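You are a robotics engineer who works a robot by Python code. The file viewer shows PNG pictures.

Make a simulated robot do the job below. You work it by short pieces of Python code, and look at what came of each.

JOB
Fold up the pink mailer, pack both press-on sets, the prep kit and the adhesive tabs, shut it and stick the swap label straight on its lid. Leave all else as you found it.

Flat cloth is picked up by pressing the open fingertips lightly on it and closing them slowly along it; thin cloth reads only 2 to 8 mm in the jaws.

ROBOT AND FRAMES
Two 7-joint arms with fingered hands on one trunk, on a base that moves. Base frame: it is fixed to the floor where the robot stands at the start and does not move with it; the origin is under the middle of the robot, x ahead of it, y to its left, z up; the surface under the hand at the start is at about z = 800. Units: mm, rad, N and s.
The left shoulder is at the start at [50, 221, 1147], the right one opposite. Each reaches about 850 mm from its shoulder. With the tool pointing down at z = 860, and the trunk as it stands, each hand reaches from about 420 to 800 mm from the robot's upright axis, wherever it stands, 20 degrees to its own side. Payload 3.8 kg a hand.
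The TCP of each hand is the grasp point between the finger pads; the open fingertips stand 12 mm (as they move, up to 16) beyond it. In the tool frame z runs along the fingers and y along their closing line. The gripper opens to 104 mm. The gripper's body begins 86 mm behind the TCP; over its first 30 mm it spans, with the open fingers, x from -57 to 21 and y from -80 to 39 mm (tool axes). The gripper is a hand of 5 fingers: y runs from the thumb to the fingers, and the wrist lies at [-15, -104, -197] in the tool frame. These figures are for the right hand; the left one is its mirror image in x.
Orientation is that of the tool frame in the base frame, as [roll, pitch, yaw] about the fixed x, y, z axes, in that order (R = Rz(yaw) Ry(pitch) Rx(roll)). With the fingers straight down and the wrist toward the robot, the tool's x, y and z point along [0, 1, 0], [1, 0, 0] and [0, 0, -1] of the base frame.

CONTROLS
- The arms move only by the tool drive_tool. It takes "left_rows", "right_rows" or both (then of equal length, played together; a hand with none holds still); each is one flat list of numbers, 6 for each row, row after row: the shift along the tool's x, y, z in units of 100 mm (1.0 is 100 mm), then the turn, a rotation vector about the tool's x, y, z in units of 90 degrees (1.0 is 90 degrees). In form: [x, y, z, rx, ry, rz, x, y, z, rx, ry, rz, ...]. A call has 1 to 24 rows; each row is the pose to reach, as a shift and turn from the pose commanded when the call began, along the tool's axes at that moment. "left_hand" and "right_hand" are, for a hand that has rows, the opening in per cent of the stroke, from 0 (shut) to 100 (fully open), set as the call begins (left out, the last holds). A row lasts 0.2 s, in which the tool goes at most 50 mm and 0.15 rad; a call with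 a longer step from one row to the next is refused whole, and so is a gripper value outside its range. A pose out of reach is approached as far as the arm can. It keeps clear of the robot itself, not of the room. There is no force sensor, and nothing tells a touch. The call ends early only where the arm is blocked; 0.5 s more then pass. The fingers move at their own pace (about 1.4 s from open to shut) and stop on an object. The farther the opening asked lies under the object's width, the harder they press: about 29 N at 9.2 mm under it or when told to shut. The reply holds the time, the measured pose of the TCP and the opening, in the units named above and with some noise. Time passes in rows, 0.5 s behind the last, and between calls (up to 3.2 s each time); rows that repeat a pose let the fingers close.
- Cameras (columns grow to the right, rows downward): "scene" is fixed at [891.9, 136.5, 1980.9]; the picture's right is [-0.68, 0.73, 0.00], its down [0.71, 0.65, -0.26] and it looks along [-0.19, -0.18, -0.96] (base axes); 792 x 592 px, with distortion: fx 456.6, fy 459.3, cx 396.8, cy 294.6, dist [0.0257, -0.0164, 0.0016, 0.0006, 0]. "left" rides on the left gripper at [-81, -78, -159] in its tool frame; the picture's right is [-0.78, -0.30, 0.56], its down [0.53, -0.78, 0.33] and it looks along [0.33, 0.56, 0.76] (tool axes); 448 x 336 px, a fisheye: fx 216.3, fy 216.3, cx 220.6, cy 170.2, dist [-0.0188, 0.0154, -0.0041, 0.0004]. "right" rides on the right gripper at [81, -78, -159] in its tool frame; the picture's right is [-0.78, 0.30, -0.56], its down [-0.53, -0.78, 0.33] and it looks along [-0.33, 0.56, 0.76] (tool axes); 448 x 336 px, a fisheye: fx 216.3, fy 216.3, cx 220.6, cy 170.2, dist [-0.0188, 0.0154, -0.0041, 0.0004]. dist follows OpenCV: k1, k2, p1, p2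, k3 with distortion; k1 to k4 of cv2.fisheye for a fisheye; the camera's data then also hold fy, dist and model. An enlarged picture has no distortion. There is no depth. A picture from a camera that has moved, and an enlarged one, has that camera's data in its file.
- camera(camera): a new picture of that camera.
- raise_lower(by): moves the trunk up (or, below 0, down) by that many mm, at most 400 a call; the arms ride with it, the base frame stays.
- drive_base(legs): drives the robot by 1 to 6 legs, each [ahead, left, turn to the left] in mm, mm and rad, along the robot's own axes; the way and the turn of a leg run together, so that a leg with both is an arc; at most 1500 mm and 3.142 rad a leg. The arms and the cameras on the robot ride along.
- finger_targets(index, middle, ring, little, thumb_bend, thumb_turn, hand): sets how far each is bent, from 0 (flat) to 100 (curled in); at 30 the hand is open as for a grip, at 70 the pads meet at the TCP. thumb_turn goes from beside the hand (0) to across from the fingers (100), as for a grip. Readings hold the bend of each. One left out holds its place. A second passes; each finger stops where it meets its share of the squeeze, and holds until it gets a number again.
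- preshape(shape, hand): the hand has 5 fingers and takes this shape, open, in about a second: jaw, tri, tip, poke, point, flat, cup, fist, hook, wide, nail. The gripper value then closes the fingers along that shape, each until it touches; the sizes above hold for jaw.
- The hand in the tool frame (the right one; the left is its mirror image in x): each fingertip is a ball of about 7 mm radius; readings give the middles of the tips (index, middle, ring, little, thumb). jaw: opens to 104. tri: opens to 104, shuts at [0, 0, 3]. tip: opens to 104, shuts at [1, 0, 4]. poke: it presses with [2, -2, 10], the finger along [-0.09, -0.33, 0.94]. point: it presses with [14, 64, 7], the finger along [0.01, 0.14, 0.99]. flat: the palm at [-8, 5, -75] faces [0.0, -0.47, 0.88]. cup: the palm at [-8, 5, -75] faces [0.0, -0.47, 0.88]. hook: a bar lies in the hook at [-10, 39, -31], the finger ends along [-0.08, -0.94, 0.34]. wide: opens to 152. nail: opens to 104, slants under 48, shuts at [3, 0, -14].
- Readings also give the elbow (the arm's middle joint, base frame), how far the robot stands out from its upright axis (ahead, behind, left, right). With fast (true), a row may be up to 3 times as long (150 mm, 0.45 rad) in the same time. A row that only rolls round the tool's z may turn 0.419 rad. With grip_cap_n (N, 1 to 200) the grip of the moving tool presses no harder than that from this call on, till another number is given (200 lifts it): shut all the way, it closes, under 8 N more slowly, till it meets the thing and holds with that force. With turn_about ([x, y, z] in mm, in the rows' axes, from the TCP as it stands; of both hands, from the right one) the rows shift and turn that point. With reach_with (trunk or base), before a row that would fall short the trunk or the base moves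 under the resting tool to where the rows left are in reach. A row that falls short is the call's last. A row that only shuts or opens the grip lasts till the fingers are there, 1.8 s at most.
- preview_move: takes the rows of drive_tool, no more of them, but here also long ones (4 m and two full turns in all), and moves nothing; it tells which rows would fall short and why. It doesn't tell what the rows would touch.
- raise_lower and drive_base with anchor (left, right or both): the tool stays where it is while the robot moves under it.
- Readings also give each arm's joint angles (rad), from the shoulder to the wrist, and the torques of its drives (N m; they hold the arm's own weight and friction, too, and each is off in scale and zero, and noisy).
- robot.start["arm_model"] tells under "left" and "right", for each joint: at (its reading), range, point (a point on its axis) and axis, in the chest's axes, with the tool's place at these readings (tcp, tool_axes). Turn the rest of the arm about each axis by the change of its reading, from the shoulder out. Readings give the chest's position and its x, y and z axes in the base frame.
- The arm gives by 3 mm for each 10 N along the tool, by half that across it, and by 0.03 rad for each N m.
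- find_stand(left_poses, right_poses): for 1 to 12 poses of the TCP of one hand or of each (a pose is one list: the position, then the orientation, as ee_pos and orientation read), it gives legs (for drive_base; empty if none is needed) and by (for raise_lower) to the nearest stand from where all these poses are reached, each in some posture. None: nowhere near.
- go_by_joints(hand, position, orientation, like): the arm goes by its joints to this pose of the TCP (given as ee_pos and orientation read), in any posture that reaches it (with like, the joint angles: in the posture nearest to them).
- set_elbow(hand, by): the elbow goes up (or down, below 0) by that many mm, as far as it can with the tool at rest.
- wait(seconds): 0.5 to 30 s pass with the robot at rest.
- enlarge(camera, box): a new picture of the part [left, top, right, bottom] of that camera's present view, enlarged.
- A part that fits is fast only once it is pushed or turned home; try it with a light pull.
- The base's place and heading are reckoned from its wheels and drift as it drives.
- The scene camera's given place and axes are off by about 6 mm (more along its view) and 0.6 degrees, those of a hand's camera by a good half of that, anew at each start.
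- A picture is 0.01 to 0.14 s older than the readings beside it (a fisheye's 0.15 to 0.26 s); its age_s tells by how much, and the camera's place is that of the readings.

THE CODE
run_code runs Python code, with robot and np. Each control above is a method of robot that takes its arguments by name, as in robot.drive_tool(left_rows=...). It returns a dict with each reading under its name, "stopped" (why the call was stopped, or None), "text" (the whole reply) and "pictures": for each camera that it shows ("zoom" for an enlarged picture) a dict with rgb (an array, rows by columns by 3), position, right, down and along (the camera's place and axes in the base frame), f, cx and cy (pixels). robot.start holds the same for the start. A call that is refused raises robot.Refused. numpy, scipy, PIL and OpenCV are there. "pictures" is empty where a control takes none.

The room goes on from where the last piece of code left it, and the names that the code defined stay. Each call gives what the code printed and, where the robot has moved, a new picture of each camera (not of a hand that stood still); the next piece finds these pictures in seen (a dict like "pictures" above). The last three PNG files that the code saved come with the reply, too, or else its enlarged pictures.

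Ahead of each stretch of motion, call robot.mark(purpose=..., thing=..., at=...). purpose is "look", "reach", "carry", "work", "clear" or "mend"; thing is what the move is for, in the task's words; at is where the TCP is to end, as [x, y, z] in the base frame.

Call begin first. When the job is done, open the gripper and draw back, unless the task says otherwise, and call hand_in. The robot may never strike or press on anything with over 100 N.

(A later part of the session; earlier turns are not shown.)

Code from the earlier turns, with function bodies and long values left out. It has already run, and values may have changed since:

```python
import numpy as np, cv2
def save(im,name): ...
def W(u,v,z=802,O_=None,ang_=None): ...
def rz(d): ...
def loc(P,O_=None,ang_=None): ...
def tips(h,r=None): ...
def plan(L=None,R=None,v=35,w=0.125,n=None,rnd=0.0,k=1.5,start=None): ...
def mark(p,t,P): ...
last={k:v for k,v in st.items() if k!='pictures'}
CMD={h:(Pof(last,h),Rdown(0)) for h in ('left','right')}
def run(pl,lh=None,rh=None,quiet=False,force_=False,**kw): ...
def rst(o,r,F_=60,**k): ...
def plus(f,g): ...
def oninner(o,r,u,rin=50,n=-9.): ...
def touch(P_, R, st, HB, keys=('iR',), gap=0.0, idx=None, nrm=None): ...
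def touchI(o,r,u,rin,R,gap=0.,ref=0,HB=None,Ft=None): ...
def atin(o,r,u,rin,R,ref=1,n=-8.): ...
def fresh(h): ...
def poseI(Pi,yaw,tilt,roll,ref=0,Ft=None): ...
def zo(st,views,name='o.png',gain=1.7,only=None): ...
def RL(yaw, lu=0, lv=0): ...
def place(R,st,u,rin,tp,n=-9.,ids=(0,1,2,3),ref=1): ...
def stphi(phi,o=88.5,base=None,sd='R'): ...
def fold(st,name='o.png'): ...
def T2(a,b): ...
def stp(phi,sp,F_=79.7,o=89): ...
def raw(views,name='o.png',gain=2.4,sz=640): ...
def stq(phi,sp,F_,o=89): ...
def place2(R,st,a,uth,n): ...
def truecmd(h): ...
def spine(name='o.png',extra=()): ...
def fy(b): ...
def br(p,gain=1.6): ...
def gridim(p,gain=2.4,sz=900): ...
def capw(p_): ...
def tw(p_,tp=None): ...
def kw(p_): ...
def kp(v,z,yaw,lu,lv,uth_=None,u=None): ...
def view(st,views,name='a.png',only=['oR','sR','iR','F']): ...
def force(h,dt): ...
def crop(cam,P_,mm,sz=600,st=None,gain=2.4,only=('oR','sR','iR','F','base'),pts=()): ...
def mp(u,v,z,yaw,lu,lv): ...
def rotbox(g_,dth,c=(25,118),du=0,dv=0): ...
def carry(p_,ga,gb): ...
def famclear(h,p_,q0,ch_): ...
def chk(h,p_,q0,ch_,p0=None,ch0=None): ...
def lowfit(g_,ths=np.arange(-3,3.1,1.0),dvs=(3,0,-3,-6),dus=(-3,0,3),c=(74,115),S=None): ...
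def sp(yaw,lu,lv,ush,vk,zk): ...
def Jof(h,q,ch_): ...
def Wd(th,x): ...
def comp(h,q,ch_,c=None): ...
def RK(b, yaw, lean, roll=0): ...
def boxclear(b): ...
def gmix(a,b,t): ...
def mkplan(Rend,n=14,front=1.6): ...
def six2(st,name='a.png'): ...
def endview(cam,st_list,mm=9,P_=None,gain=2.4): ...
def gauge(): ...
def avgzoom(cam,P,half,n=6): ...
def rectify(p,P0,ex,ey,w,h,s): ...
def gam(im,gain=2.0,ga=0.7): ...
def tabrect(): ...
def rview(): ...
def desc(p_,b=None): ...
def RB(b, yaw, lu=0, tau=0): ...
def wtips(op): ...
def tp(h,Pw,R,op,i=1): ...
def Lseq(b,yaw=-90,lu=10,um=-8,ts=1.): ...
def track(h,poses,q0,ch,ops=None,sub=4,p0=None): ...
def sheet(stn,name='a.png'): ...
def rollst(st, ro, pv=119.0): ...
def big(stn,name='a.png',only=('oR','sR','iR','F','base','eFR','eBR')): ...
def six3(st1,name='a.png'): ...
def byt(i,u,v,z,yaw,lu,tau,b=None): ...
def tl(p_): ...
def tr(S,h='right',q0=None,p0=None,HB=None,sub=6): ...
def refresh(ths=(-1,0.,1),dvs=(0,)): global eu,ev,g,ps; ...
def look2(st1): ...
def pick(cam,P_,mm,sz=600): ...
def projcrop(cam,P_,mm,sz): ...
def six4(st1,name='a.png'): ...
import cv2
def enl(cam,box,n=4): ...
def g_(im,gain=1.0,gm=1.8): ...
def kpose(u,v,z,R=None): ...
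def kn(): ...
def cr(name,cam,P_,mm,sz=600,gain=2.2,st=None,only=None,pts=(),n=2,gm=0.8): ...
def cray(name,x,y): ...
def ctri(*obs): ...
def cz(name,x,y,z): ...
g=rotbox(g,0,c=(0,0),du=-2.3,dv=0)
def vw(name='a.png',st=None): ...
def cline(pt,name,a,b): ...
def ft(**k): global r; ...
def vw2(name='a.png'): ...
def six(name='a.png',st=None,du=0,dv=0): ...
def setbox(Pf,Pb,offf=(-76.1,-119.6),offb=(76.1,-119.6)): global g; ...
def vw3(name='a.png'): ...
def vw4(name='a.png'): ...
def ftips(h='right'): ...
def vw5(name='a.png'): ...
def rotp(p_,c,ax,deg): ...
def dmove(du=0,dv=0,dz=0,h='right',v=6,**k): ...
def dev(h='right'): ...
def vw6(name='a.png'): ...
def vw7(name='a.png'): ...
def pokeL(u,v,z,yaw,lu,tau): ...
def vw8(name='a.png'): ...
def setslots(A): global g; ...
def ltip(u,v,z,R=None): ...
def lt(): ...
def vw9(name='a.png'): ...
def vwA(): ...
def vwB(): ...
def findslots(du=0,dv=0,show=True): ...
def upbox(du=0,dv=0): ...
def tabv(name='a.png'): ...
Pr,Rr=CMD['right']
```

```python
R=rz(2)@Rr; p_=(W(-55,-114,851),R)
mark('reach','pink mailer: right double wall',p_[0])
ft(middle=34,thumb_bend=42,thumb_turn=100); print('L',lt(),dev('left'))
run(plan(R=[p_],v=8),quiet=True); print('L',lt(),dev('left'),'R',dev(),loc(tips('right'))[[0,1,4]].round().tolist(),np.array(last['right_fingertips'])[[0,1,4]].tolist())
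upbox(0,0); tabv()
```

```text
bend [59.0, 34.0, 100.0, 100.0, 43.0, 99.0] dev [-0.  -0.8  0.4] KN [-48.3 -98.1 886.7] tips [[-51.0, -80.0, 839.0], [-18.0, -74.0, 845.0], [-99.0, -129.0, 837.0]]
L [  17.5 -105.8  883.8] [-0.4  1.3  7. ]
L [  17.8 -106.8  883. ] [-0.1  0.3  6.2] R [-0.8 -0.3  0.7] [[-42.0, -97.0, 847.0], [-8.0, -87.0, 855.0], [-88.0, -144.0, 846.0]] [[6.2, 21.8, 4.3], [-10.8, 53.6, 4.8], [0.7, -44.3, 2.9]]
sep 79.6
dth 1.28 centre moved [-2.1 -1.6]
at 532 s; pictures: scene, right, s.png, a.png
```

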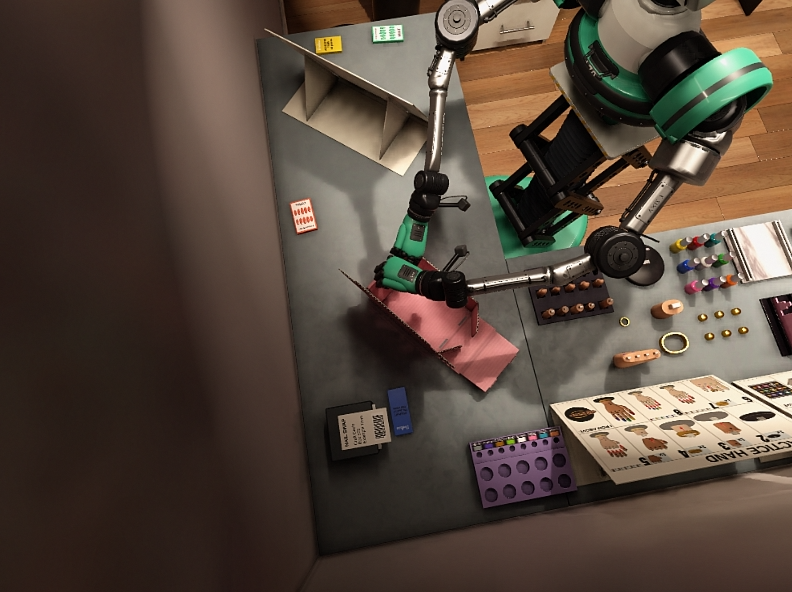

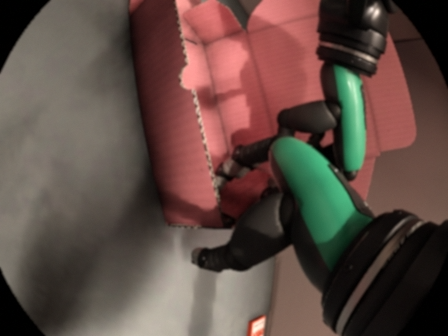

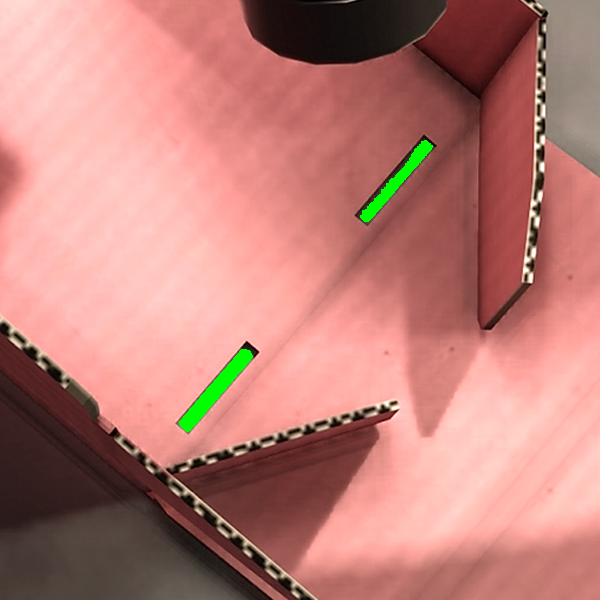

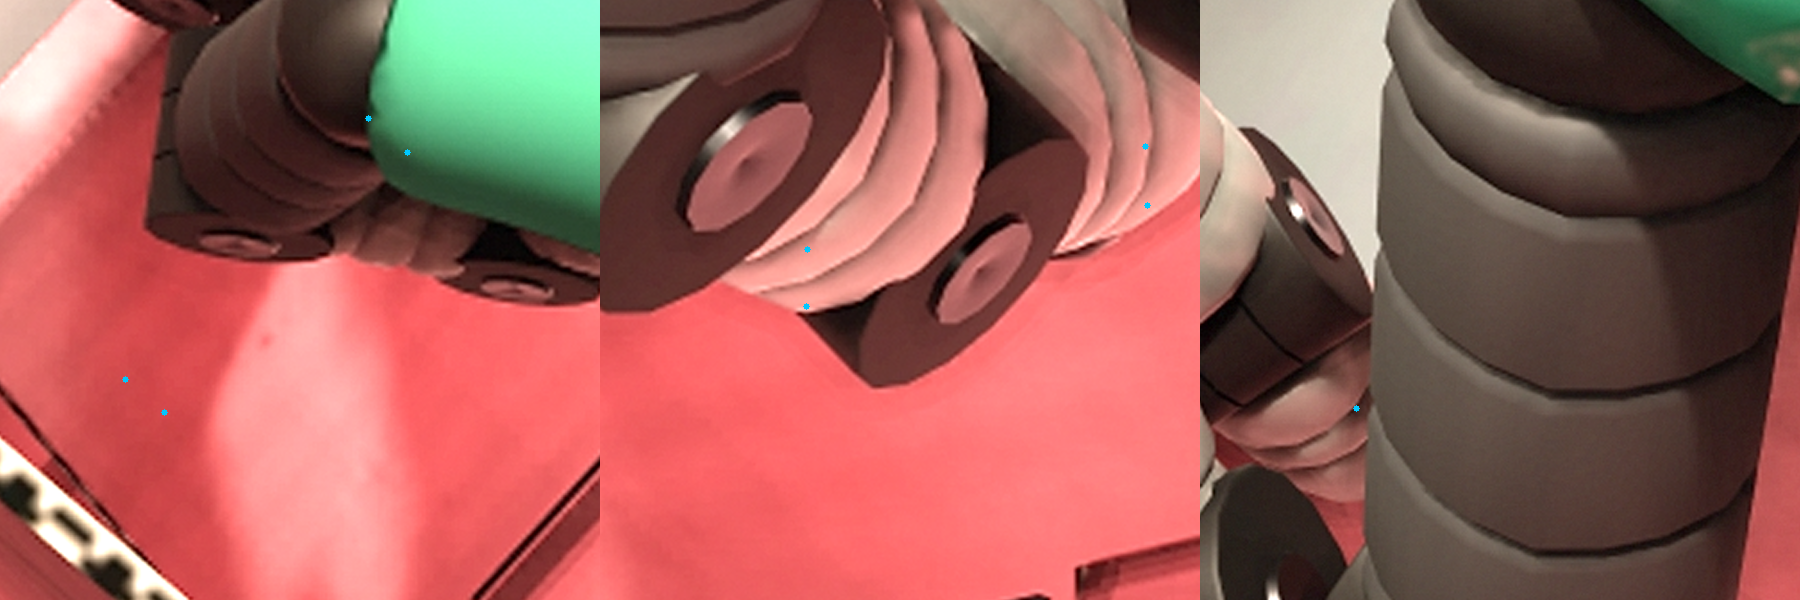

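```python
mark('work','pink mailer: right inner panel',CMD['right'][0])
dmove(dv=-3.5,du=1,v=5,grip_cap_n=8)
ft(index=72,thumb_bend=68,thumb_turn=100); print('L',lt(),dev('left'),np.array(last['right_fingertips'])[[0,1,4]].tolist())
upbox(0,0)
def tabv(name='a.png'):
    pts=[W(u,v,804.2) for u in (25,54) for v in (-110,-114.2)]
    ims=[cr('s6','scene',W(45,-108,805),24,sz=600,gain=2.6,n=5,pts=pts),cr('l5','left',W(45,-108,805),30,sz=600,gain=2.6,n=3,pts=pts),cr('r5','right',W(-60,-112,855),45,sz=600,gain=2.2,n=1)]
    save(np.hstack(ims),name)
tabv()
```

```text
bend [56.0, 34.0, 100.0, 100.0, 65.0, 100.0] dev [ 0.  -2.   0.4] KN [ -37.1 -114.9  895.7] tips [[-39.0, -97.0, 844.0], [-6.0, -91.0, 854.0], [-64.0, -128.0, 848.0]]
L [  17.8 -105.3  882.2] [ 0.1 -1.2  6.7] [[8.3, 23.7, 6.0], [-10.8, 53.6, 4.8], [-0.9, -14.3, 3.2]]
sep 79.5
dth 0.05 centre moved [0.1 0.1]
at 534 s; pictures: scene, right, s.png, a.png
```

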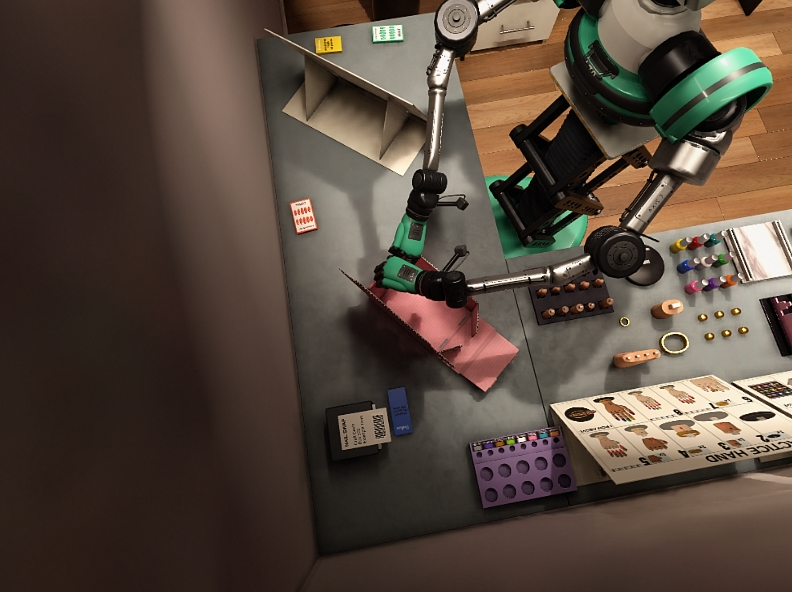

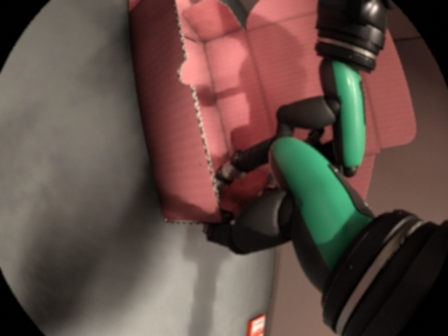

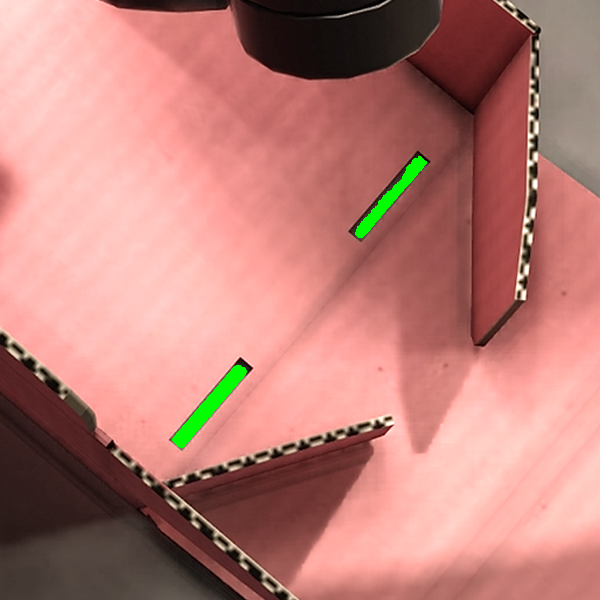

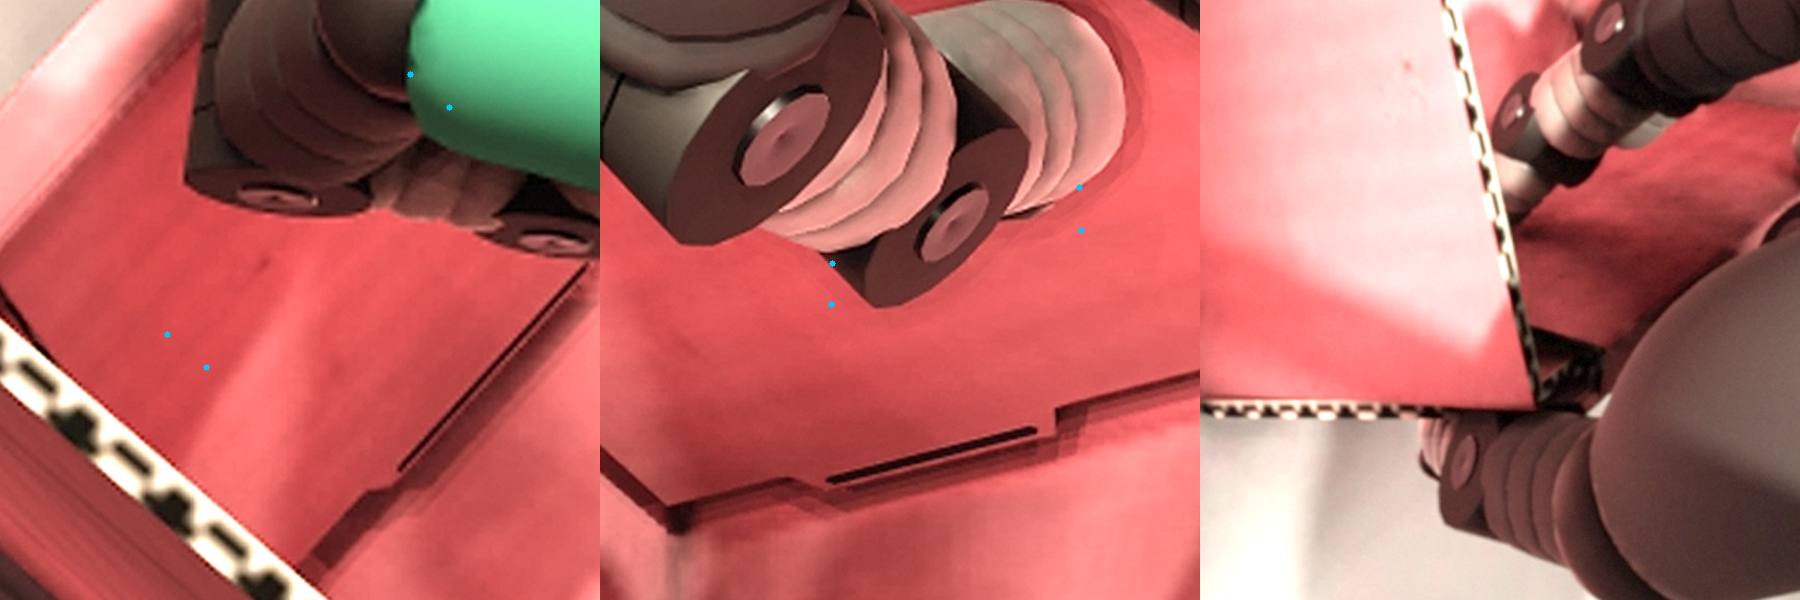

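```python
ft(index=74); print('L',lt(),dev('left'),np.array(last['right_fingertips'])[[0,1,4]].tolist())
o=findslots(show=False); print([loc(np.r_[c,0])[:2].round(1) for c in o])
tabv()
```

```text
bend [54.0, 34.0, 100.0, 100.0, 68.0, 100.0] dev [-0.5 -1.7  0.3] KN [ -37.8 -114.4  895.5] tips [[-39.0, -97.0, 844.0], [-7.0, -90.0, 854.0], [-63.0, -124.0, 848.0]]
L [  17.3 -104.7  882. ] [-0.2 -0.5  6.5] [[7.5, 24.4, 5.8], [-10.8, 53.6, 4.8], [0.3, -11.5, 2.5]]
[array([-34.4, 114.3]), array([ 44.8, 112.6])]
at 535 s; pictures: scene, a.png
```

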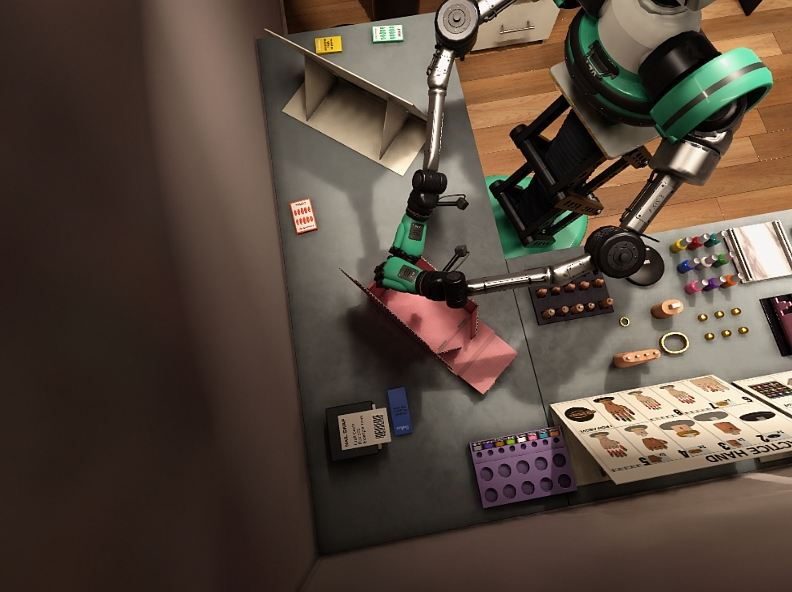

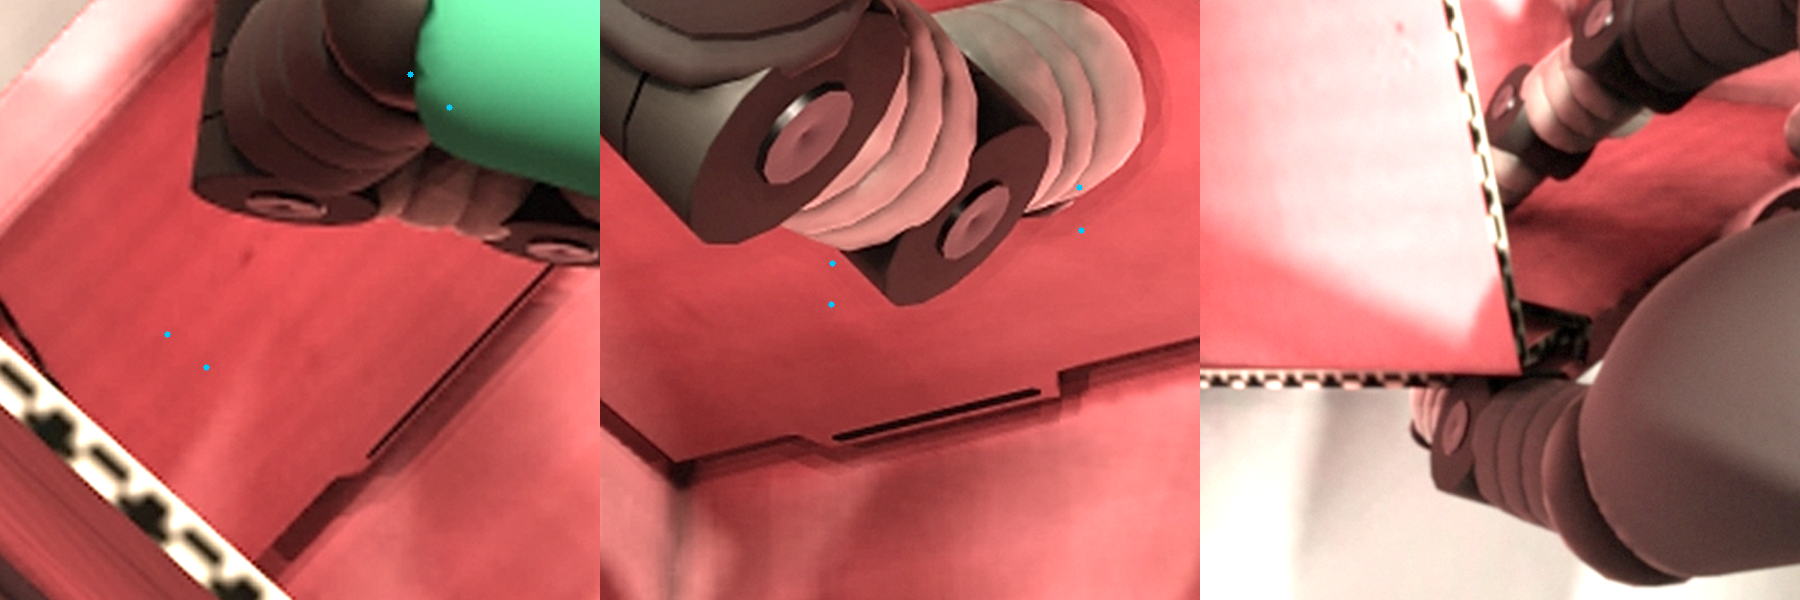

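```python
dmove(dv=-0.5,v=5,grip_cap_n=30)
ft(index=74); print('L',lt(),dev('left'),np.array(last['right_fingertips'])[[0,1,4]].tolist())
upbox()
tabv()
```

```text
bend [58.0, 34.0, 100.0, 100.0, 66.0, 100.0] dev [-0.  -0.3  0.4] KN [ -37.3 -113.6  895.6] tips [[-42.0, -99.0, 844.0], [-6.0, -89.0, 854.0], [-63.0, -124.0, 849.0]]
L [  17.1 -106.5  882.7] [ 0.2 -0.6  6.5] [[7.1, 19.5, 5.8], [-10.8, 53.6, 4.8], [0.2, -12.2, 2.0]]
sep 79.6
dth -1.29 centre moved [2.7 1.5]
at 538 s; pictures: scene, right, s.png, a.png
```

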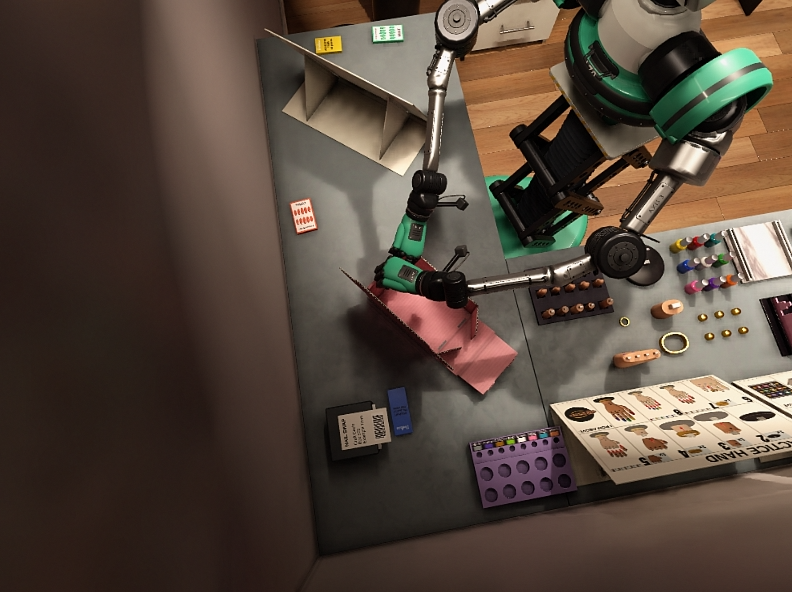

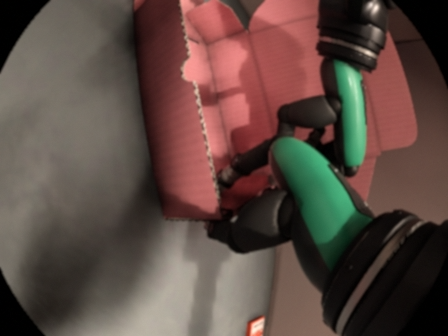

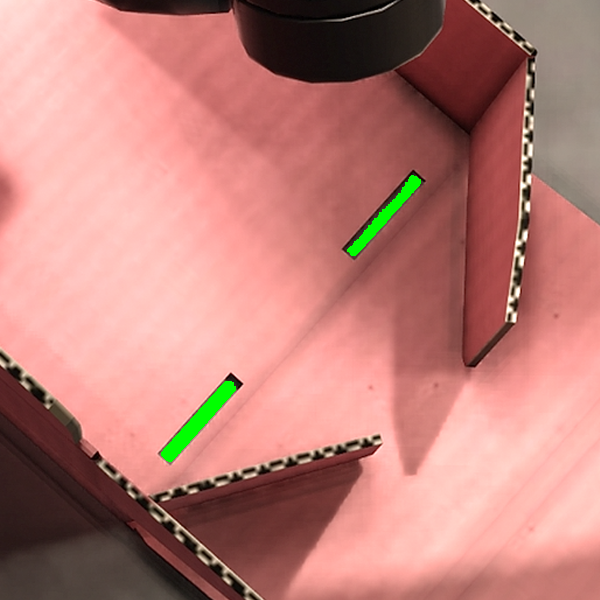

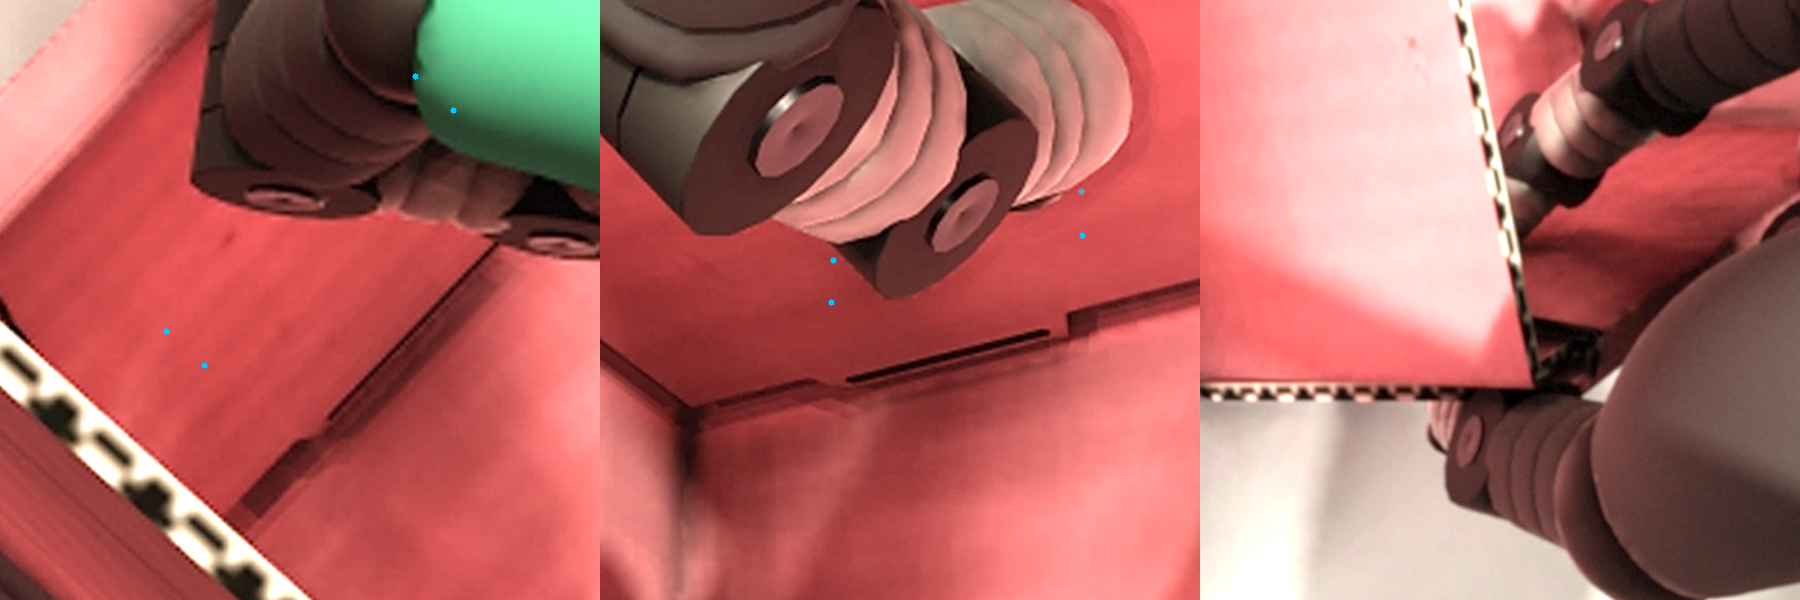

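```python
ft(index=78,thumb_bend=70); print('L',lt(),dev('left'),np.array(last['right_fingertips'])[[0,1,4]].tolist())
upbox(); tabv(); print(ftips()[[0,4]].round(1))
```

```text
bend [57.0, 34.0, 100.0, 100.0, 69.0, 100.0] dev [1.1 2.2 0.5] KN [ -36.4 -113.5  895.8] tips [[-42.0, -99.0, 843.0], [-6.0, -88.0, 855.0], [-60.0, -123.0, 848.0]]
L [  16.8 -105.9  882.1] [ 0.2 -0.9  6.7] [[7.6, 19.0, 7.1], [-10.8, 53.6, 4.8], [-0.2, -9.5, 3.0]]
sep 79.8
dth -2.57 centre moved [4.5 1.1]
[[ 7.4 18.6  6.7]
 [-1.1 -9.8  3.1]]
at 539 s; pictures: scene, right, s.png, a.png
```

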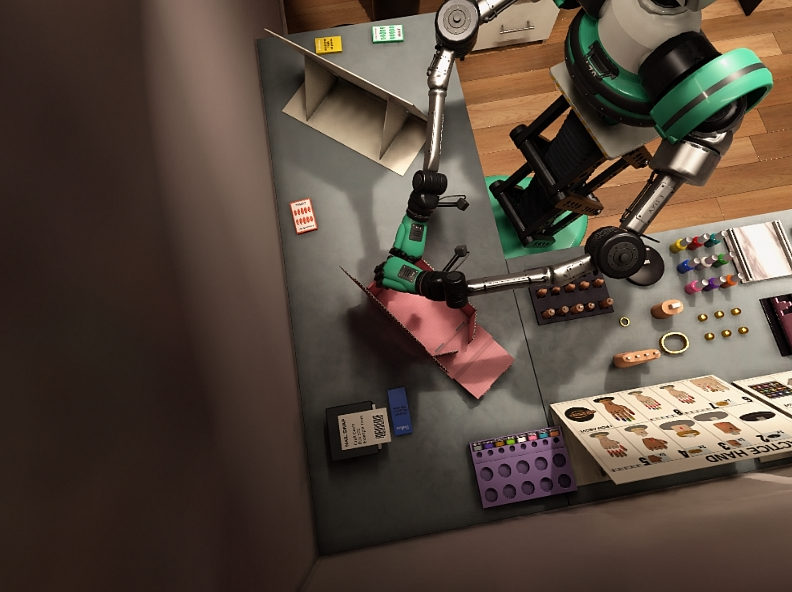

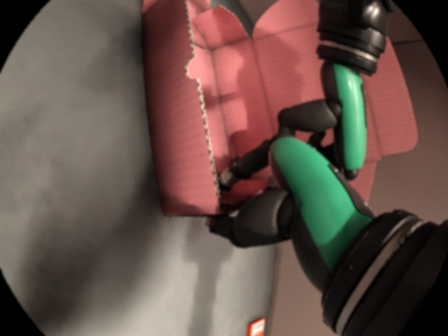

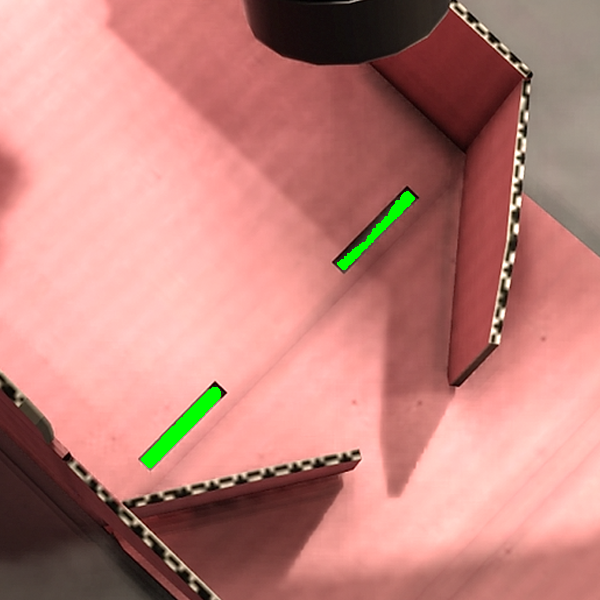

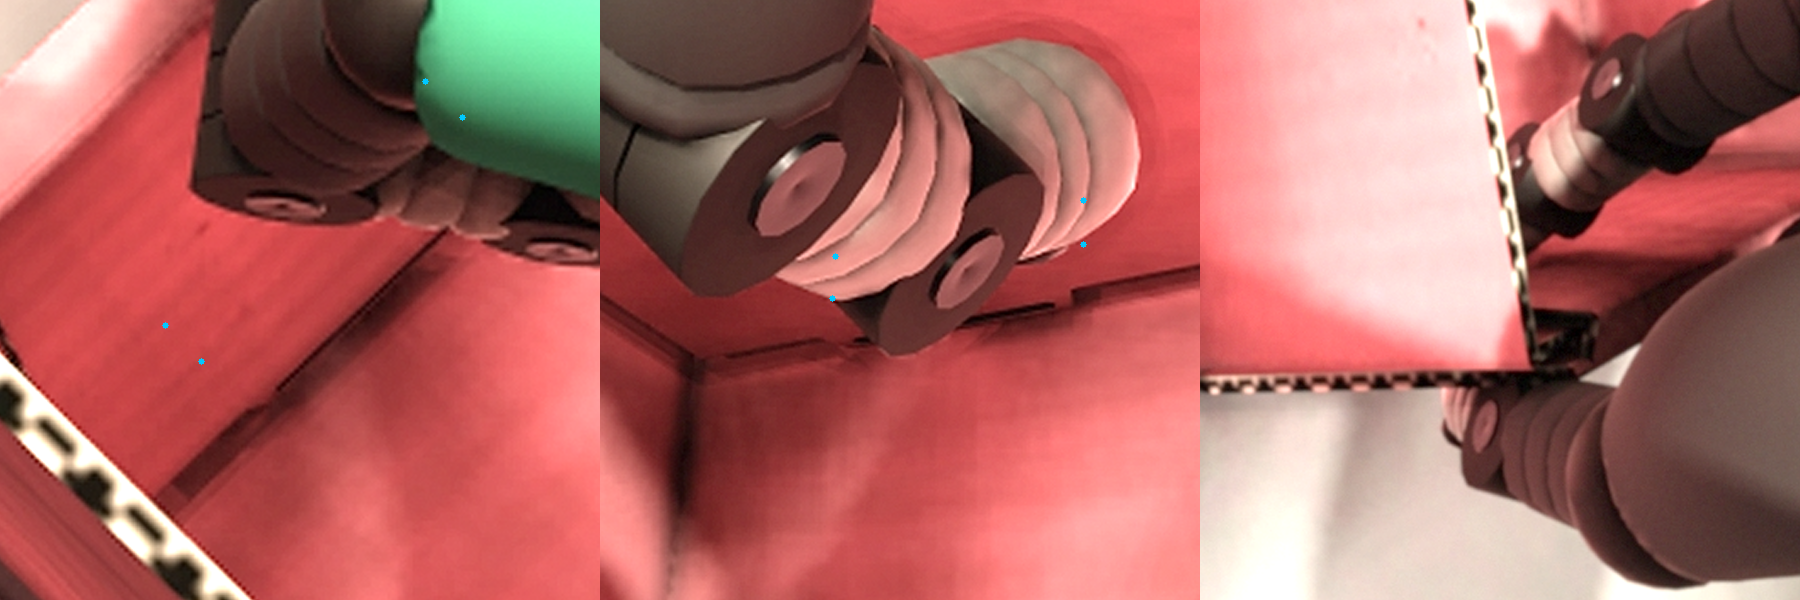

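```python
ft(index=78,thumb_bend=74); print('L',lt(),dev('left'),np.array(last['right_fingertips'])[[0,1,4]].tolist())
upbox(); tabv()
```

```text
bend [58.0, 34.0, 100.0, 100.0, 69.0, 100.0] dev [-0.6 -1.2  0.4] KN [ -37.3 -119.6  895.6] tips [[-44.0, -106.0, 843.0], [-8.0, -93.0, 854.0], [-58.0, -127.0, 849.0]]
L [  17.1 -105.1  881.6] [ 0.5 -1.4  6.2] [[7.6, 19.0, 7.1], [-10.8, 53.6, 4.8], [0.4, -5.9, 2.5]]
sep 79.1
dth 0.19 centre moved [ 0.1 -0.2]
at 540 s; pictures: scene, right, s.png, a.png
```

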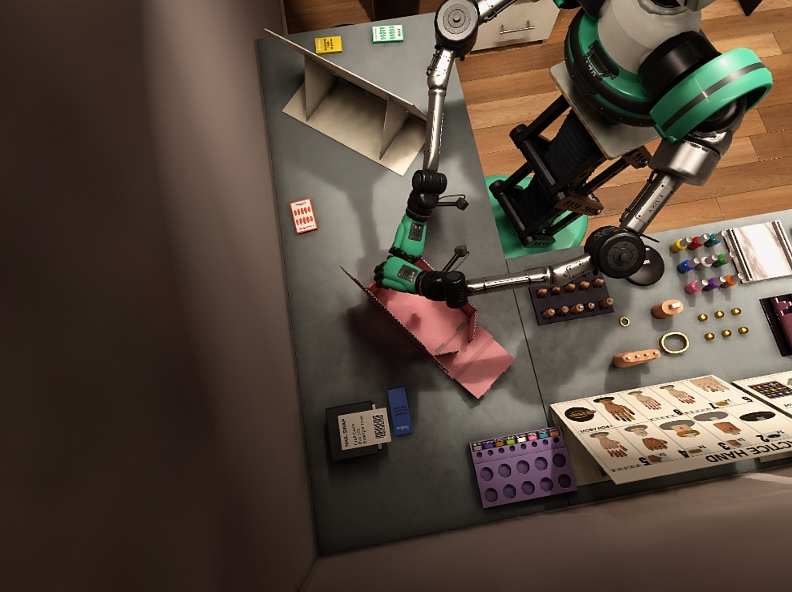

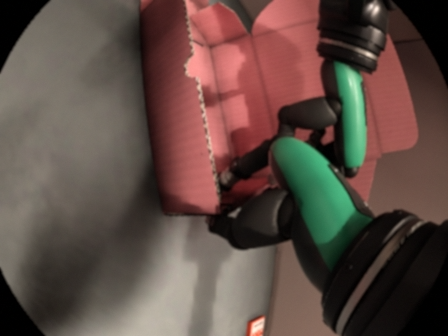

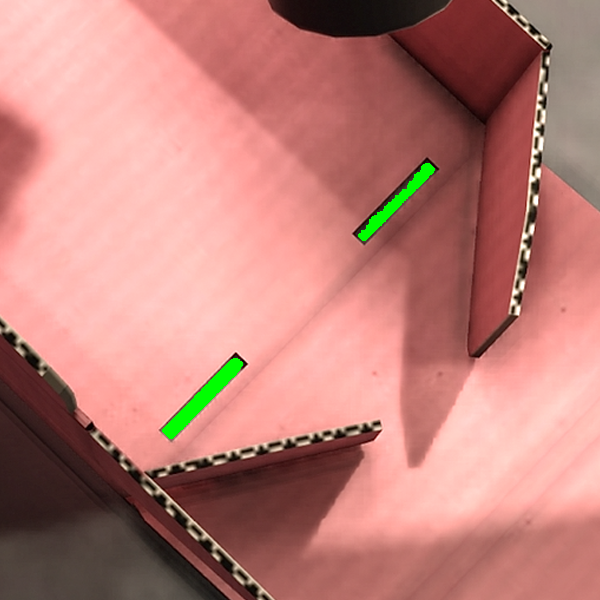

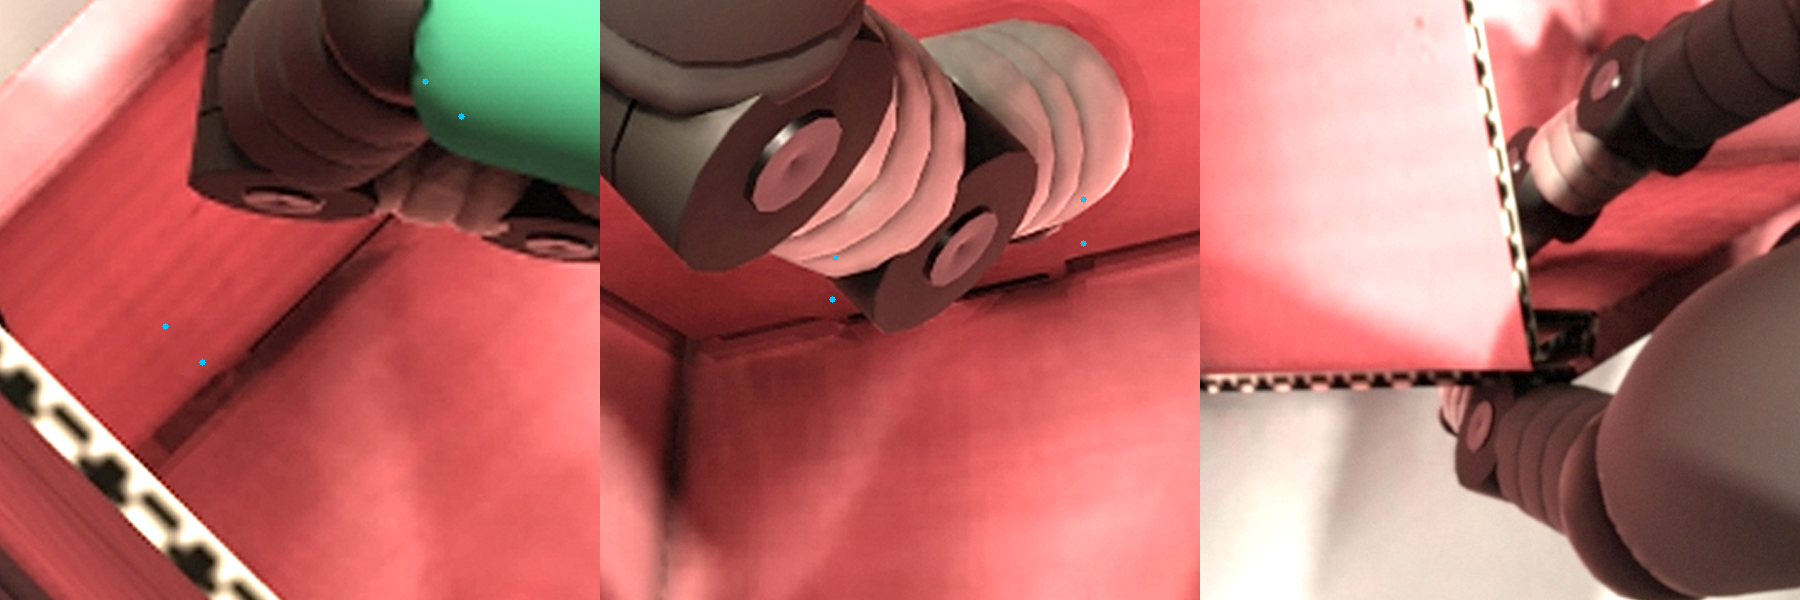

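```python
ft(index=78,thumb_bend=78); print('L',lt(),dev('left'),np.array(last['right_fingertips'])[[0,1,4]].tolist())
upbox(); tabv()
```

```text
bend [57.0, 34.0, 100.0, 100.0, 72.0, 100.0] dev [-0.6 -0.7 -0.4] KN [ -37.7 -118.7  894.8] tips [[-43.0, -106.0, 843.0], [-9.0, -93.0, 854.0], [-57.0, -124.0, 849.0]]
L [  16.9 -105.2  882.1] [ 0.7 -1.7  6.7] [[6.5, 19.4, 7.2], [-10.8, 53.6, 4.8], [0.5, -3.6, 0.9]]
sep 78.8
dth -0.16 centre moved [0.7 0.3]
at 541 s; pictures: scene, s.png, a.png
```

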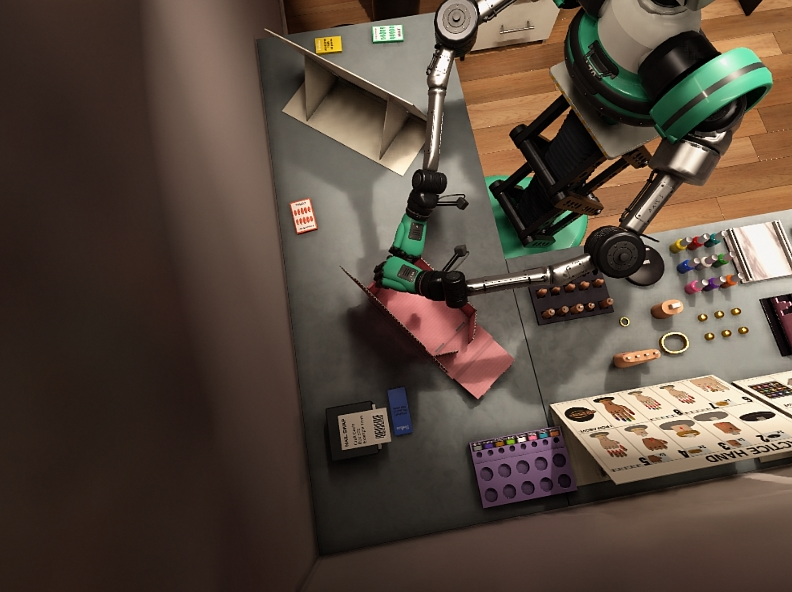

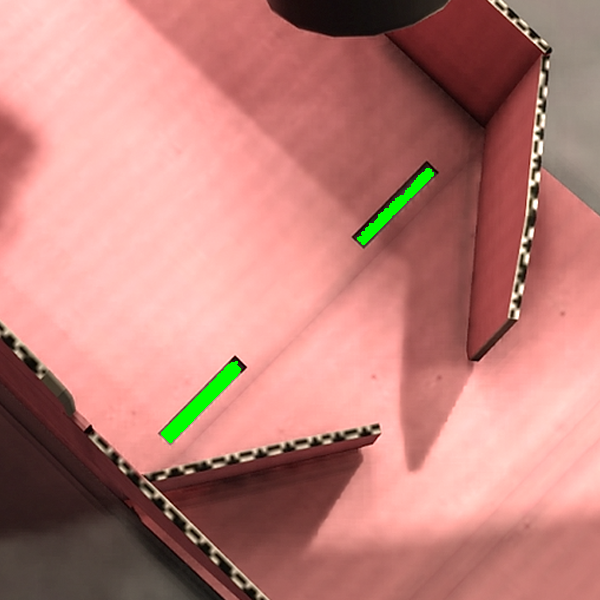

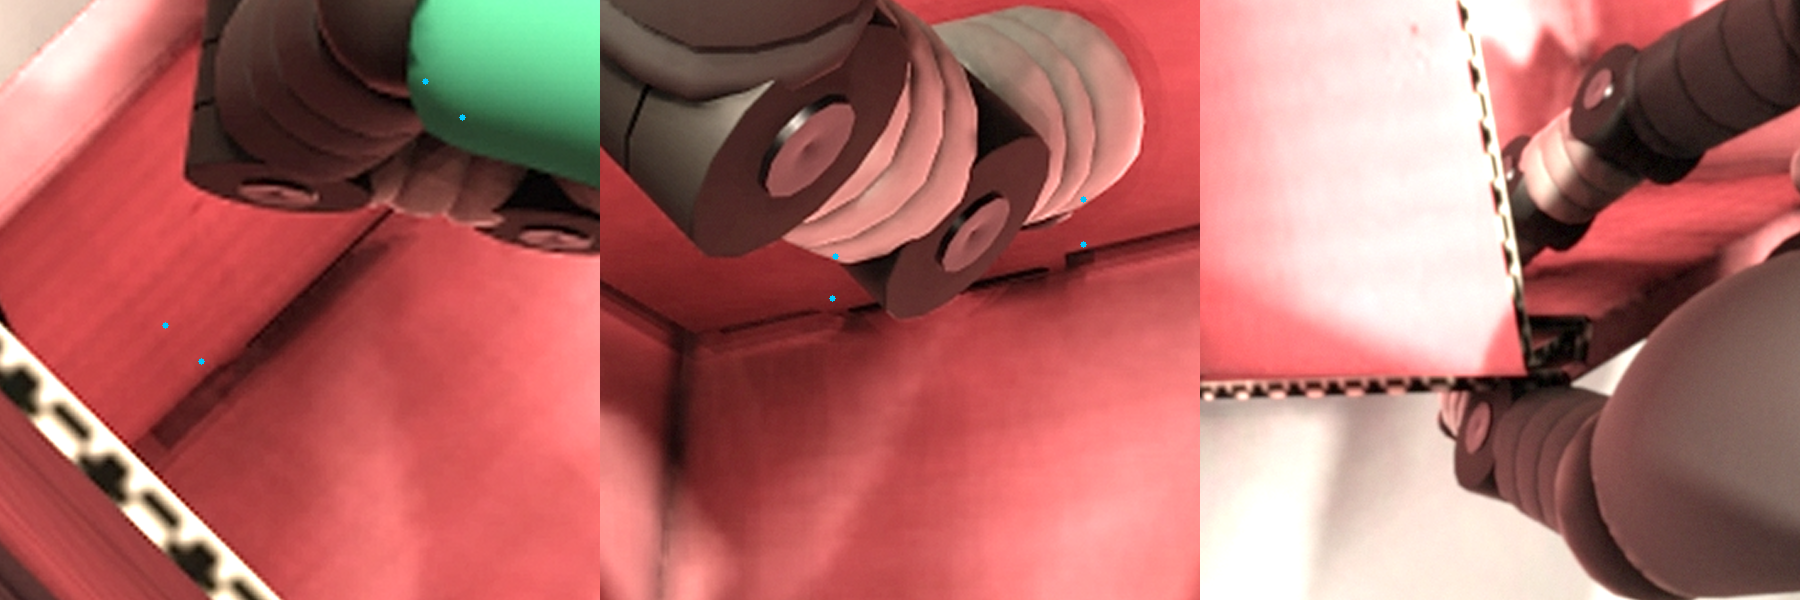

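```python
dmove(dz=3.5,h='left',v=1.5); print('L',lt(),dev('left'),np.array(last['right_fingertips'])[[0,1,4]].tolist())
upbox(); tabv()
```

```text
L [  17.7 -104.1  883.9] [ 2.2 -1.6  4.1] [[6.5, 19.4, 7.2], [-10.8, 53.6, 4.8], [0.5, -3.6, 0.9]]
slots found 1
at 542 s; pictures: scene, s.png, a.png
```

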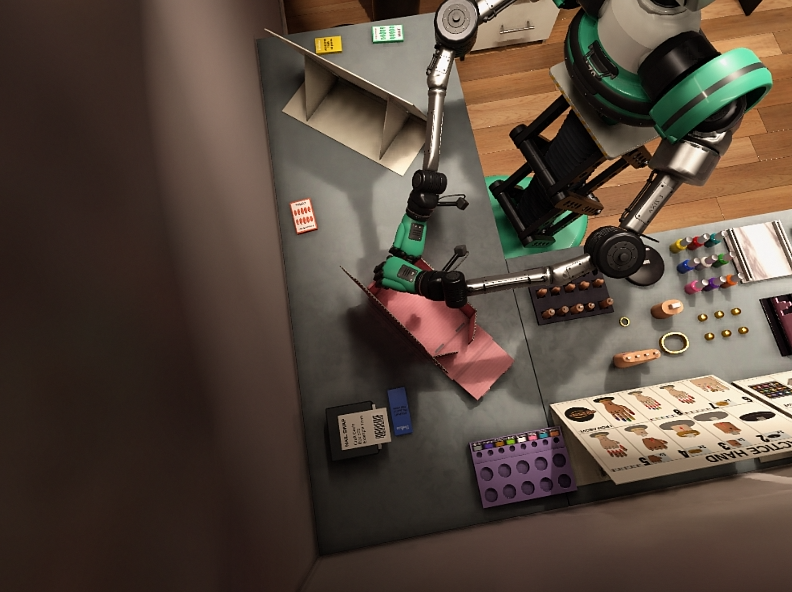

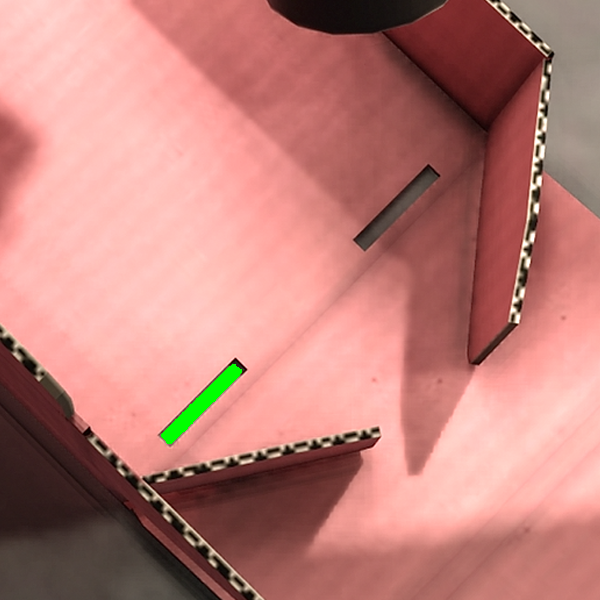

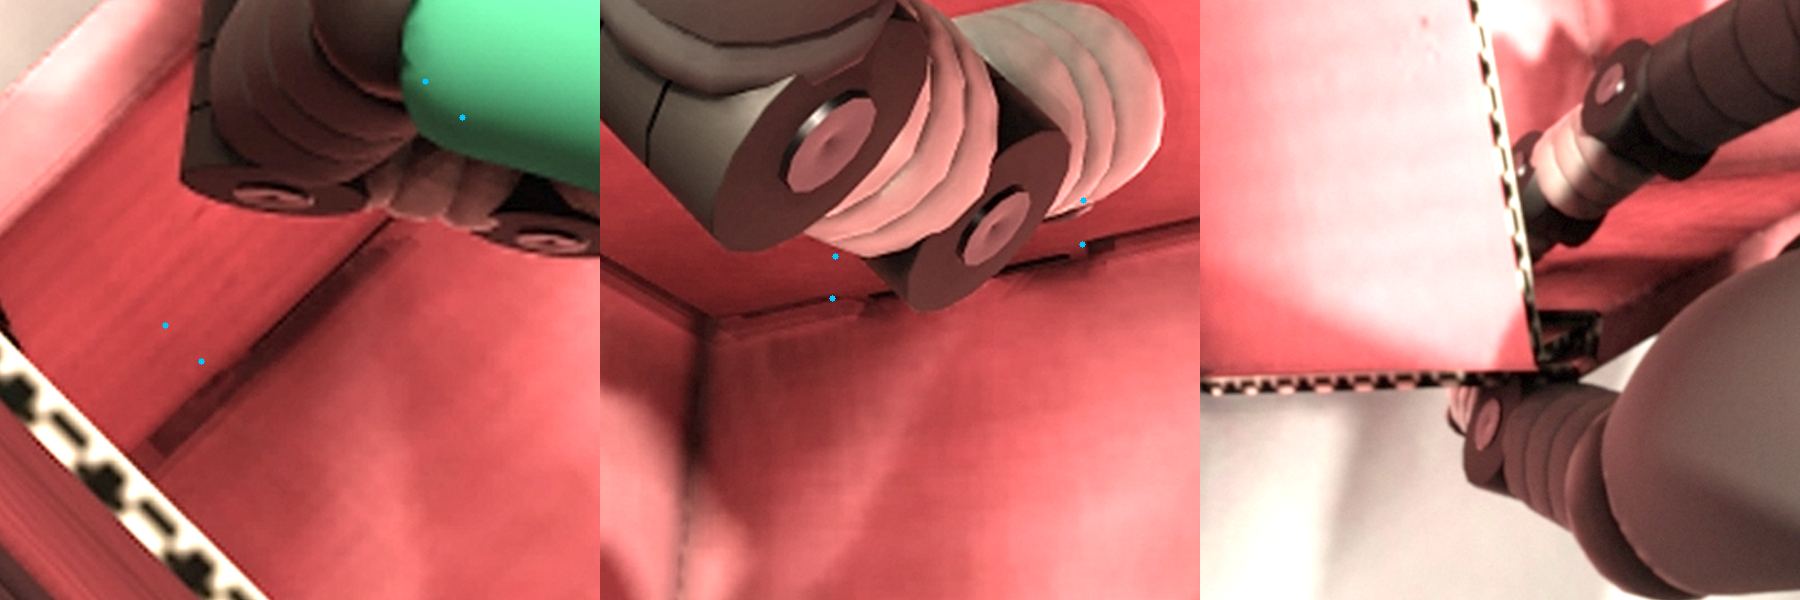

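```python
ft(middle=60,index=78); print('L',lt(),dev('left'),np.array(last['right_fingertips'])[[0,1,4]].tolist())
tabv()
```

```text
bend [58.0, 53.0, 100.0, 100.0, 74.0, 100.0] dev [ 1.7 -0.7 -0.7] KN [ -35.7 -119.2  894.5] tips [[-42.0, -106.0, 842.0], [-24.0, -112.0, 851.0], [-55.0, -123.0, 848.0]]
L [  15.9 -102.6  879.5] [ 0.4 -0.2 -0.3] [[6.9, 18.9, 7.4], [-11.7, 28.1, 5.7], [1.9, -1.8, 1.5]]
at 543 s; pictures: scene, right, left, a.png
```

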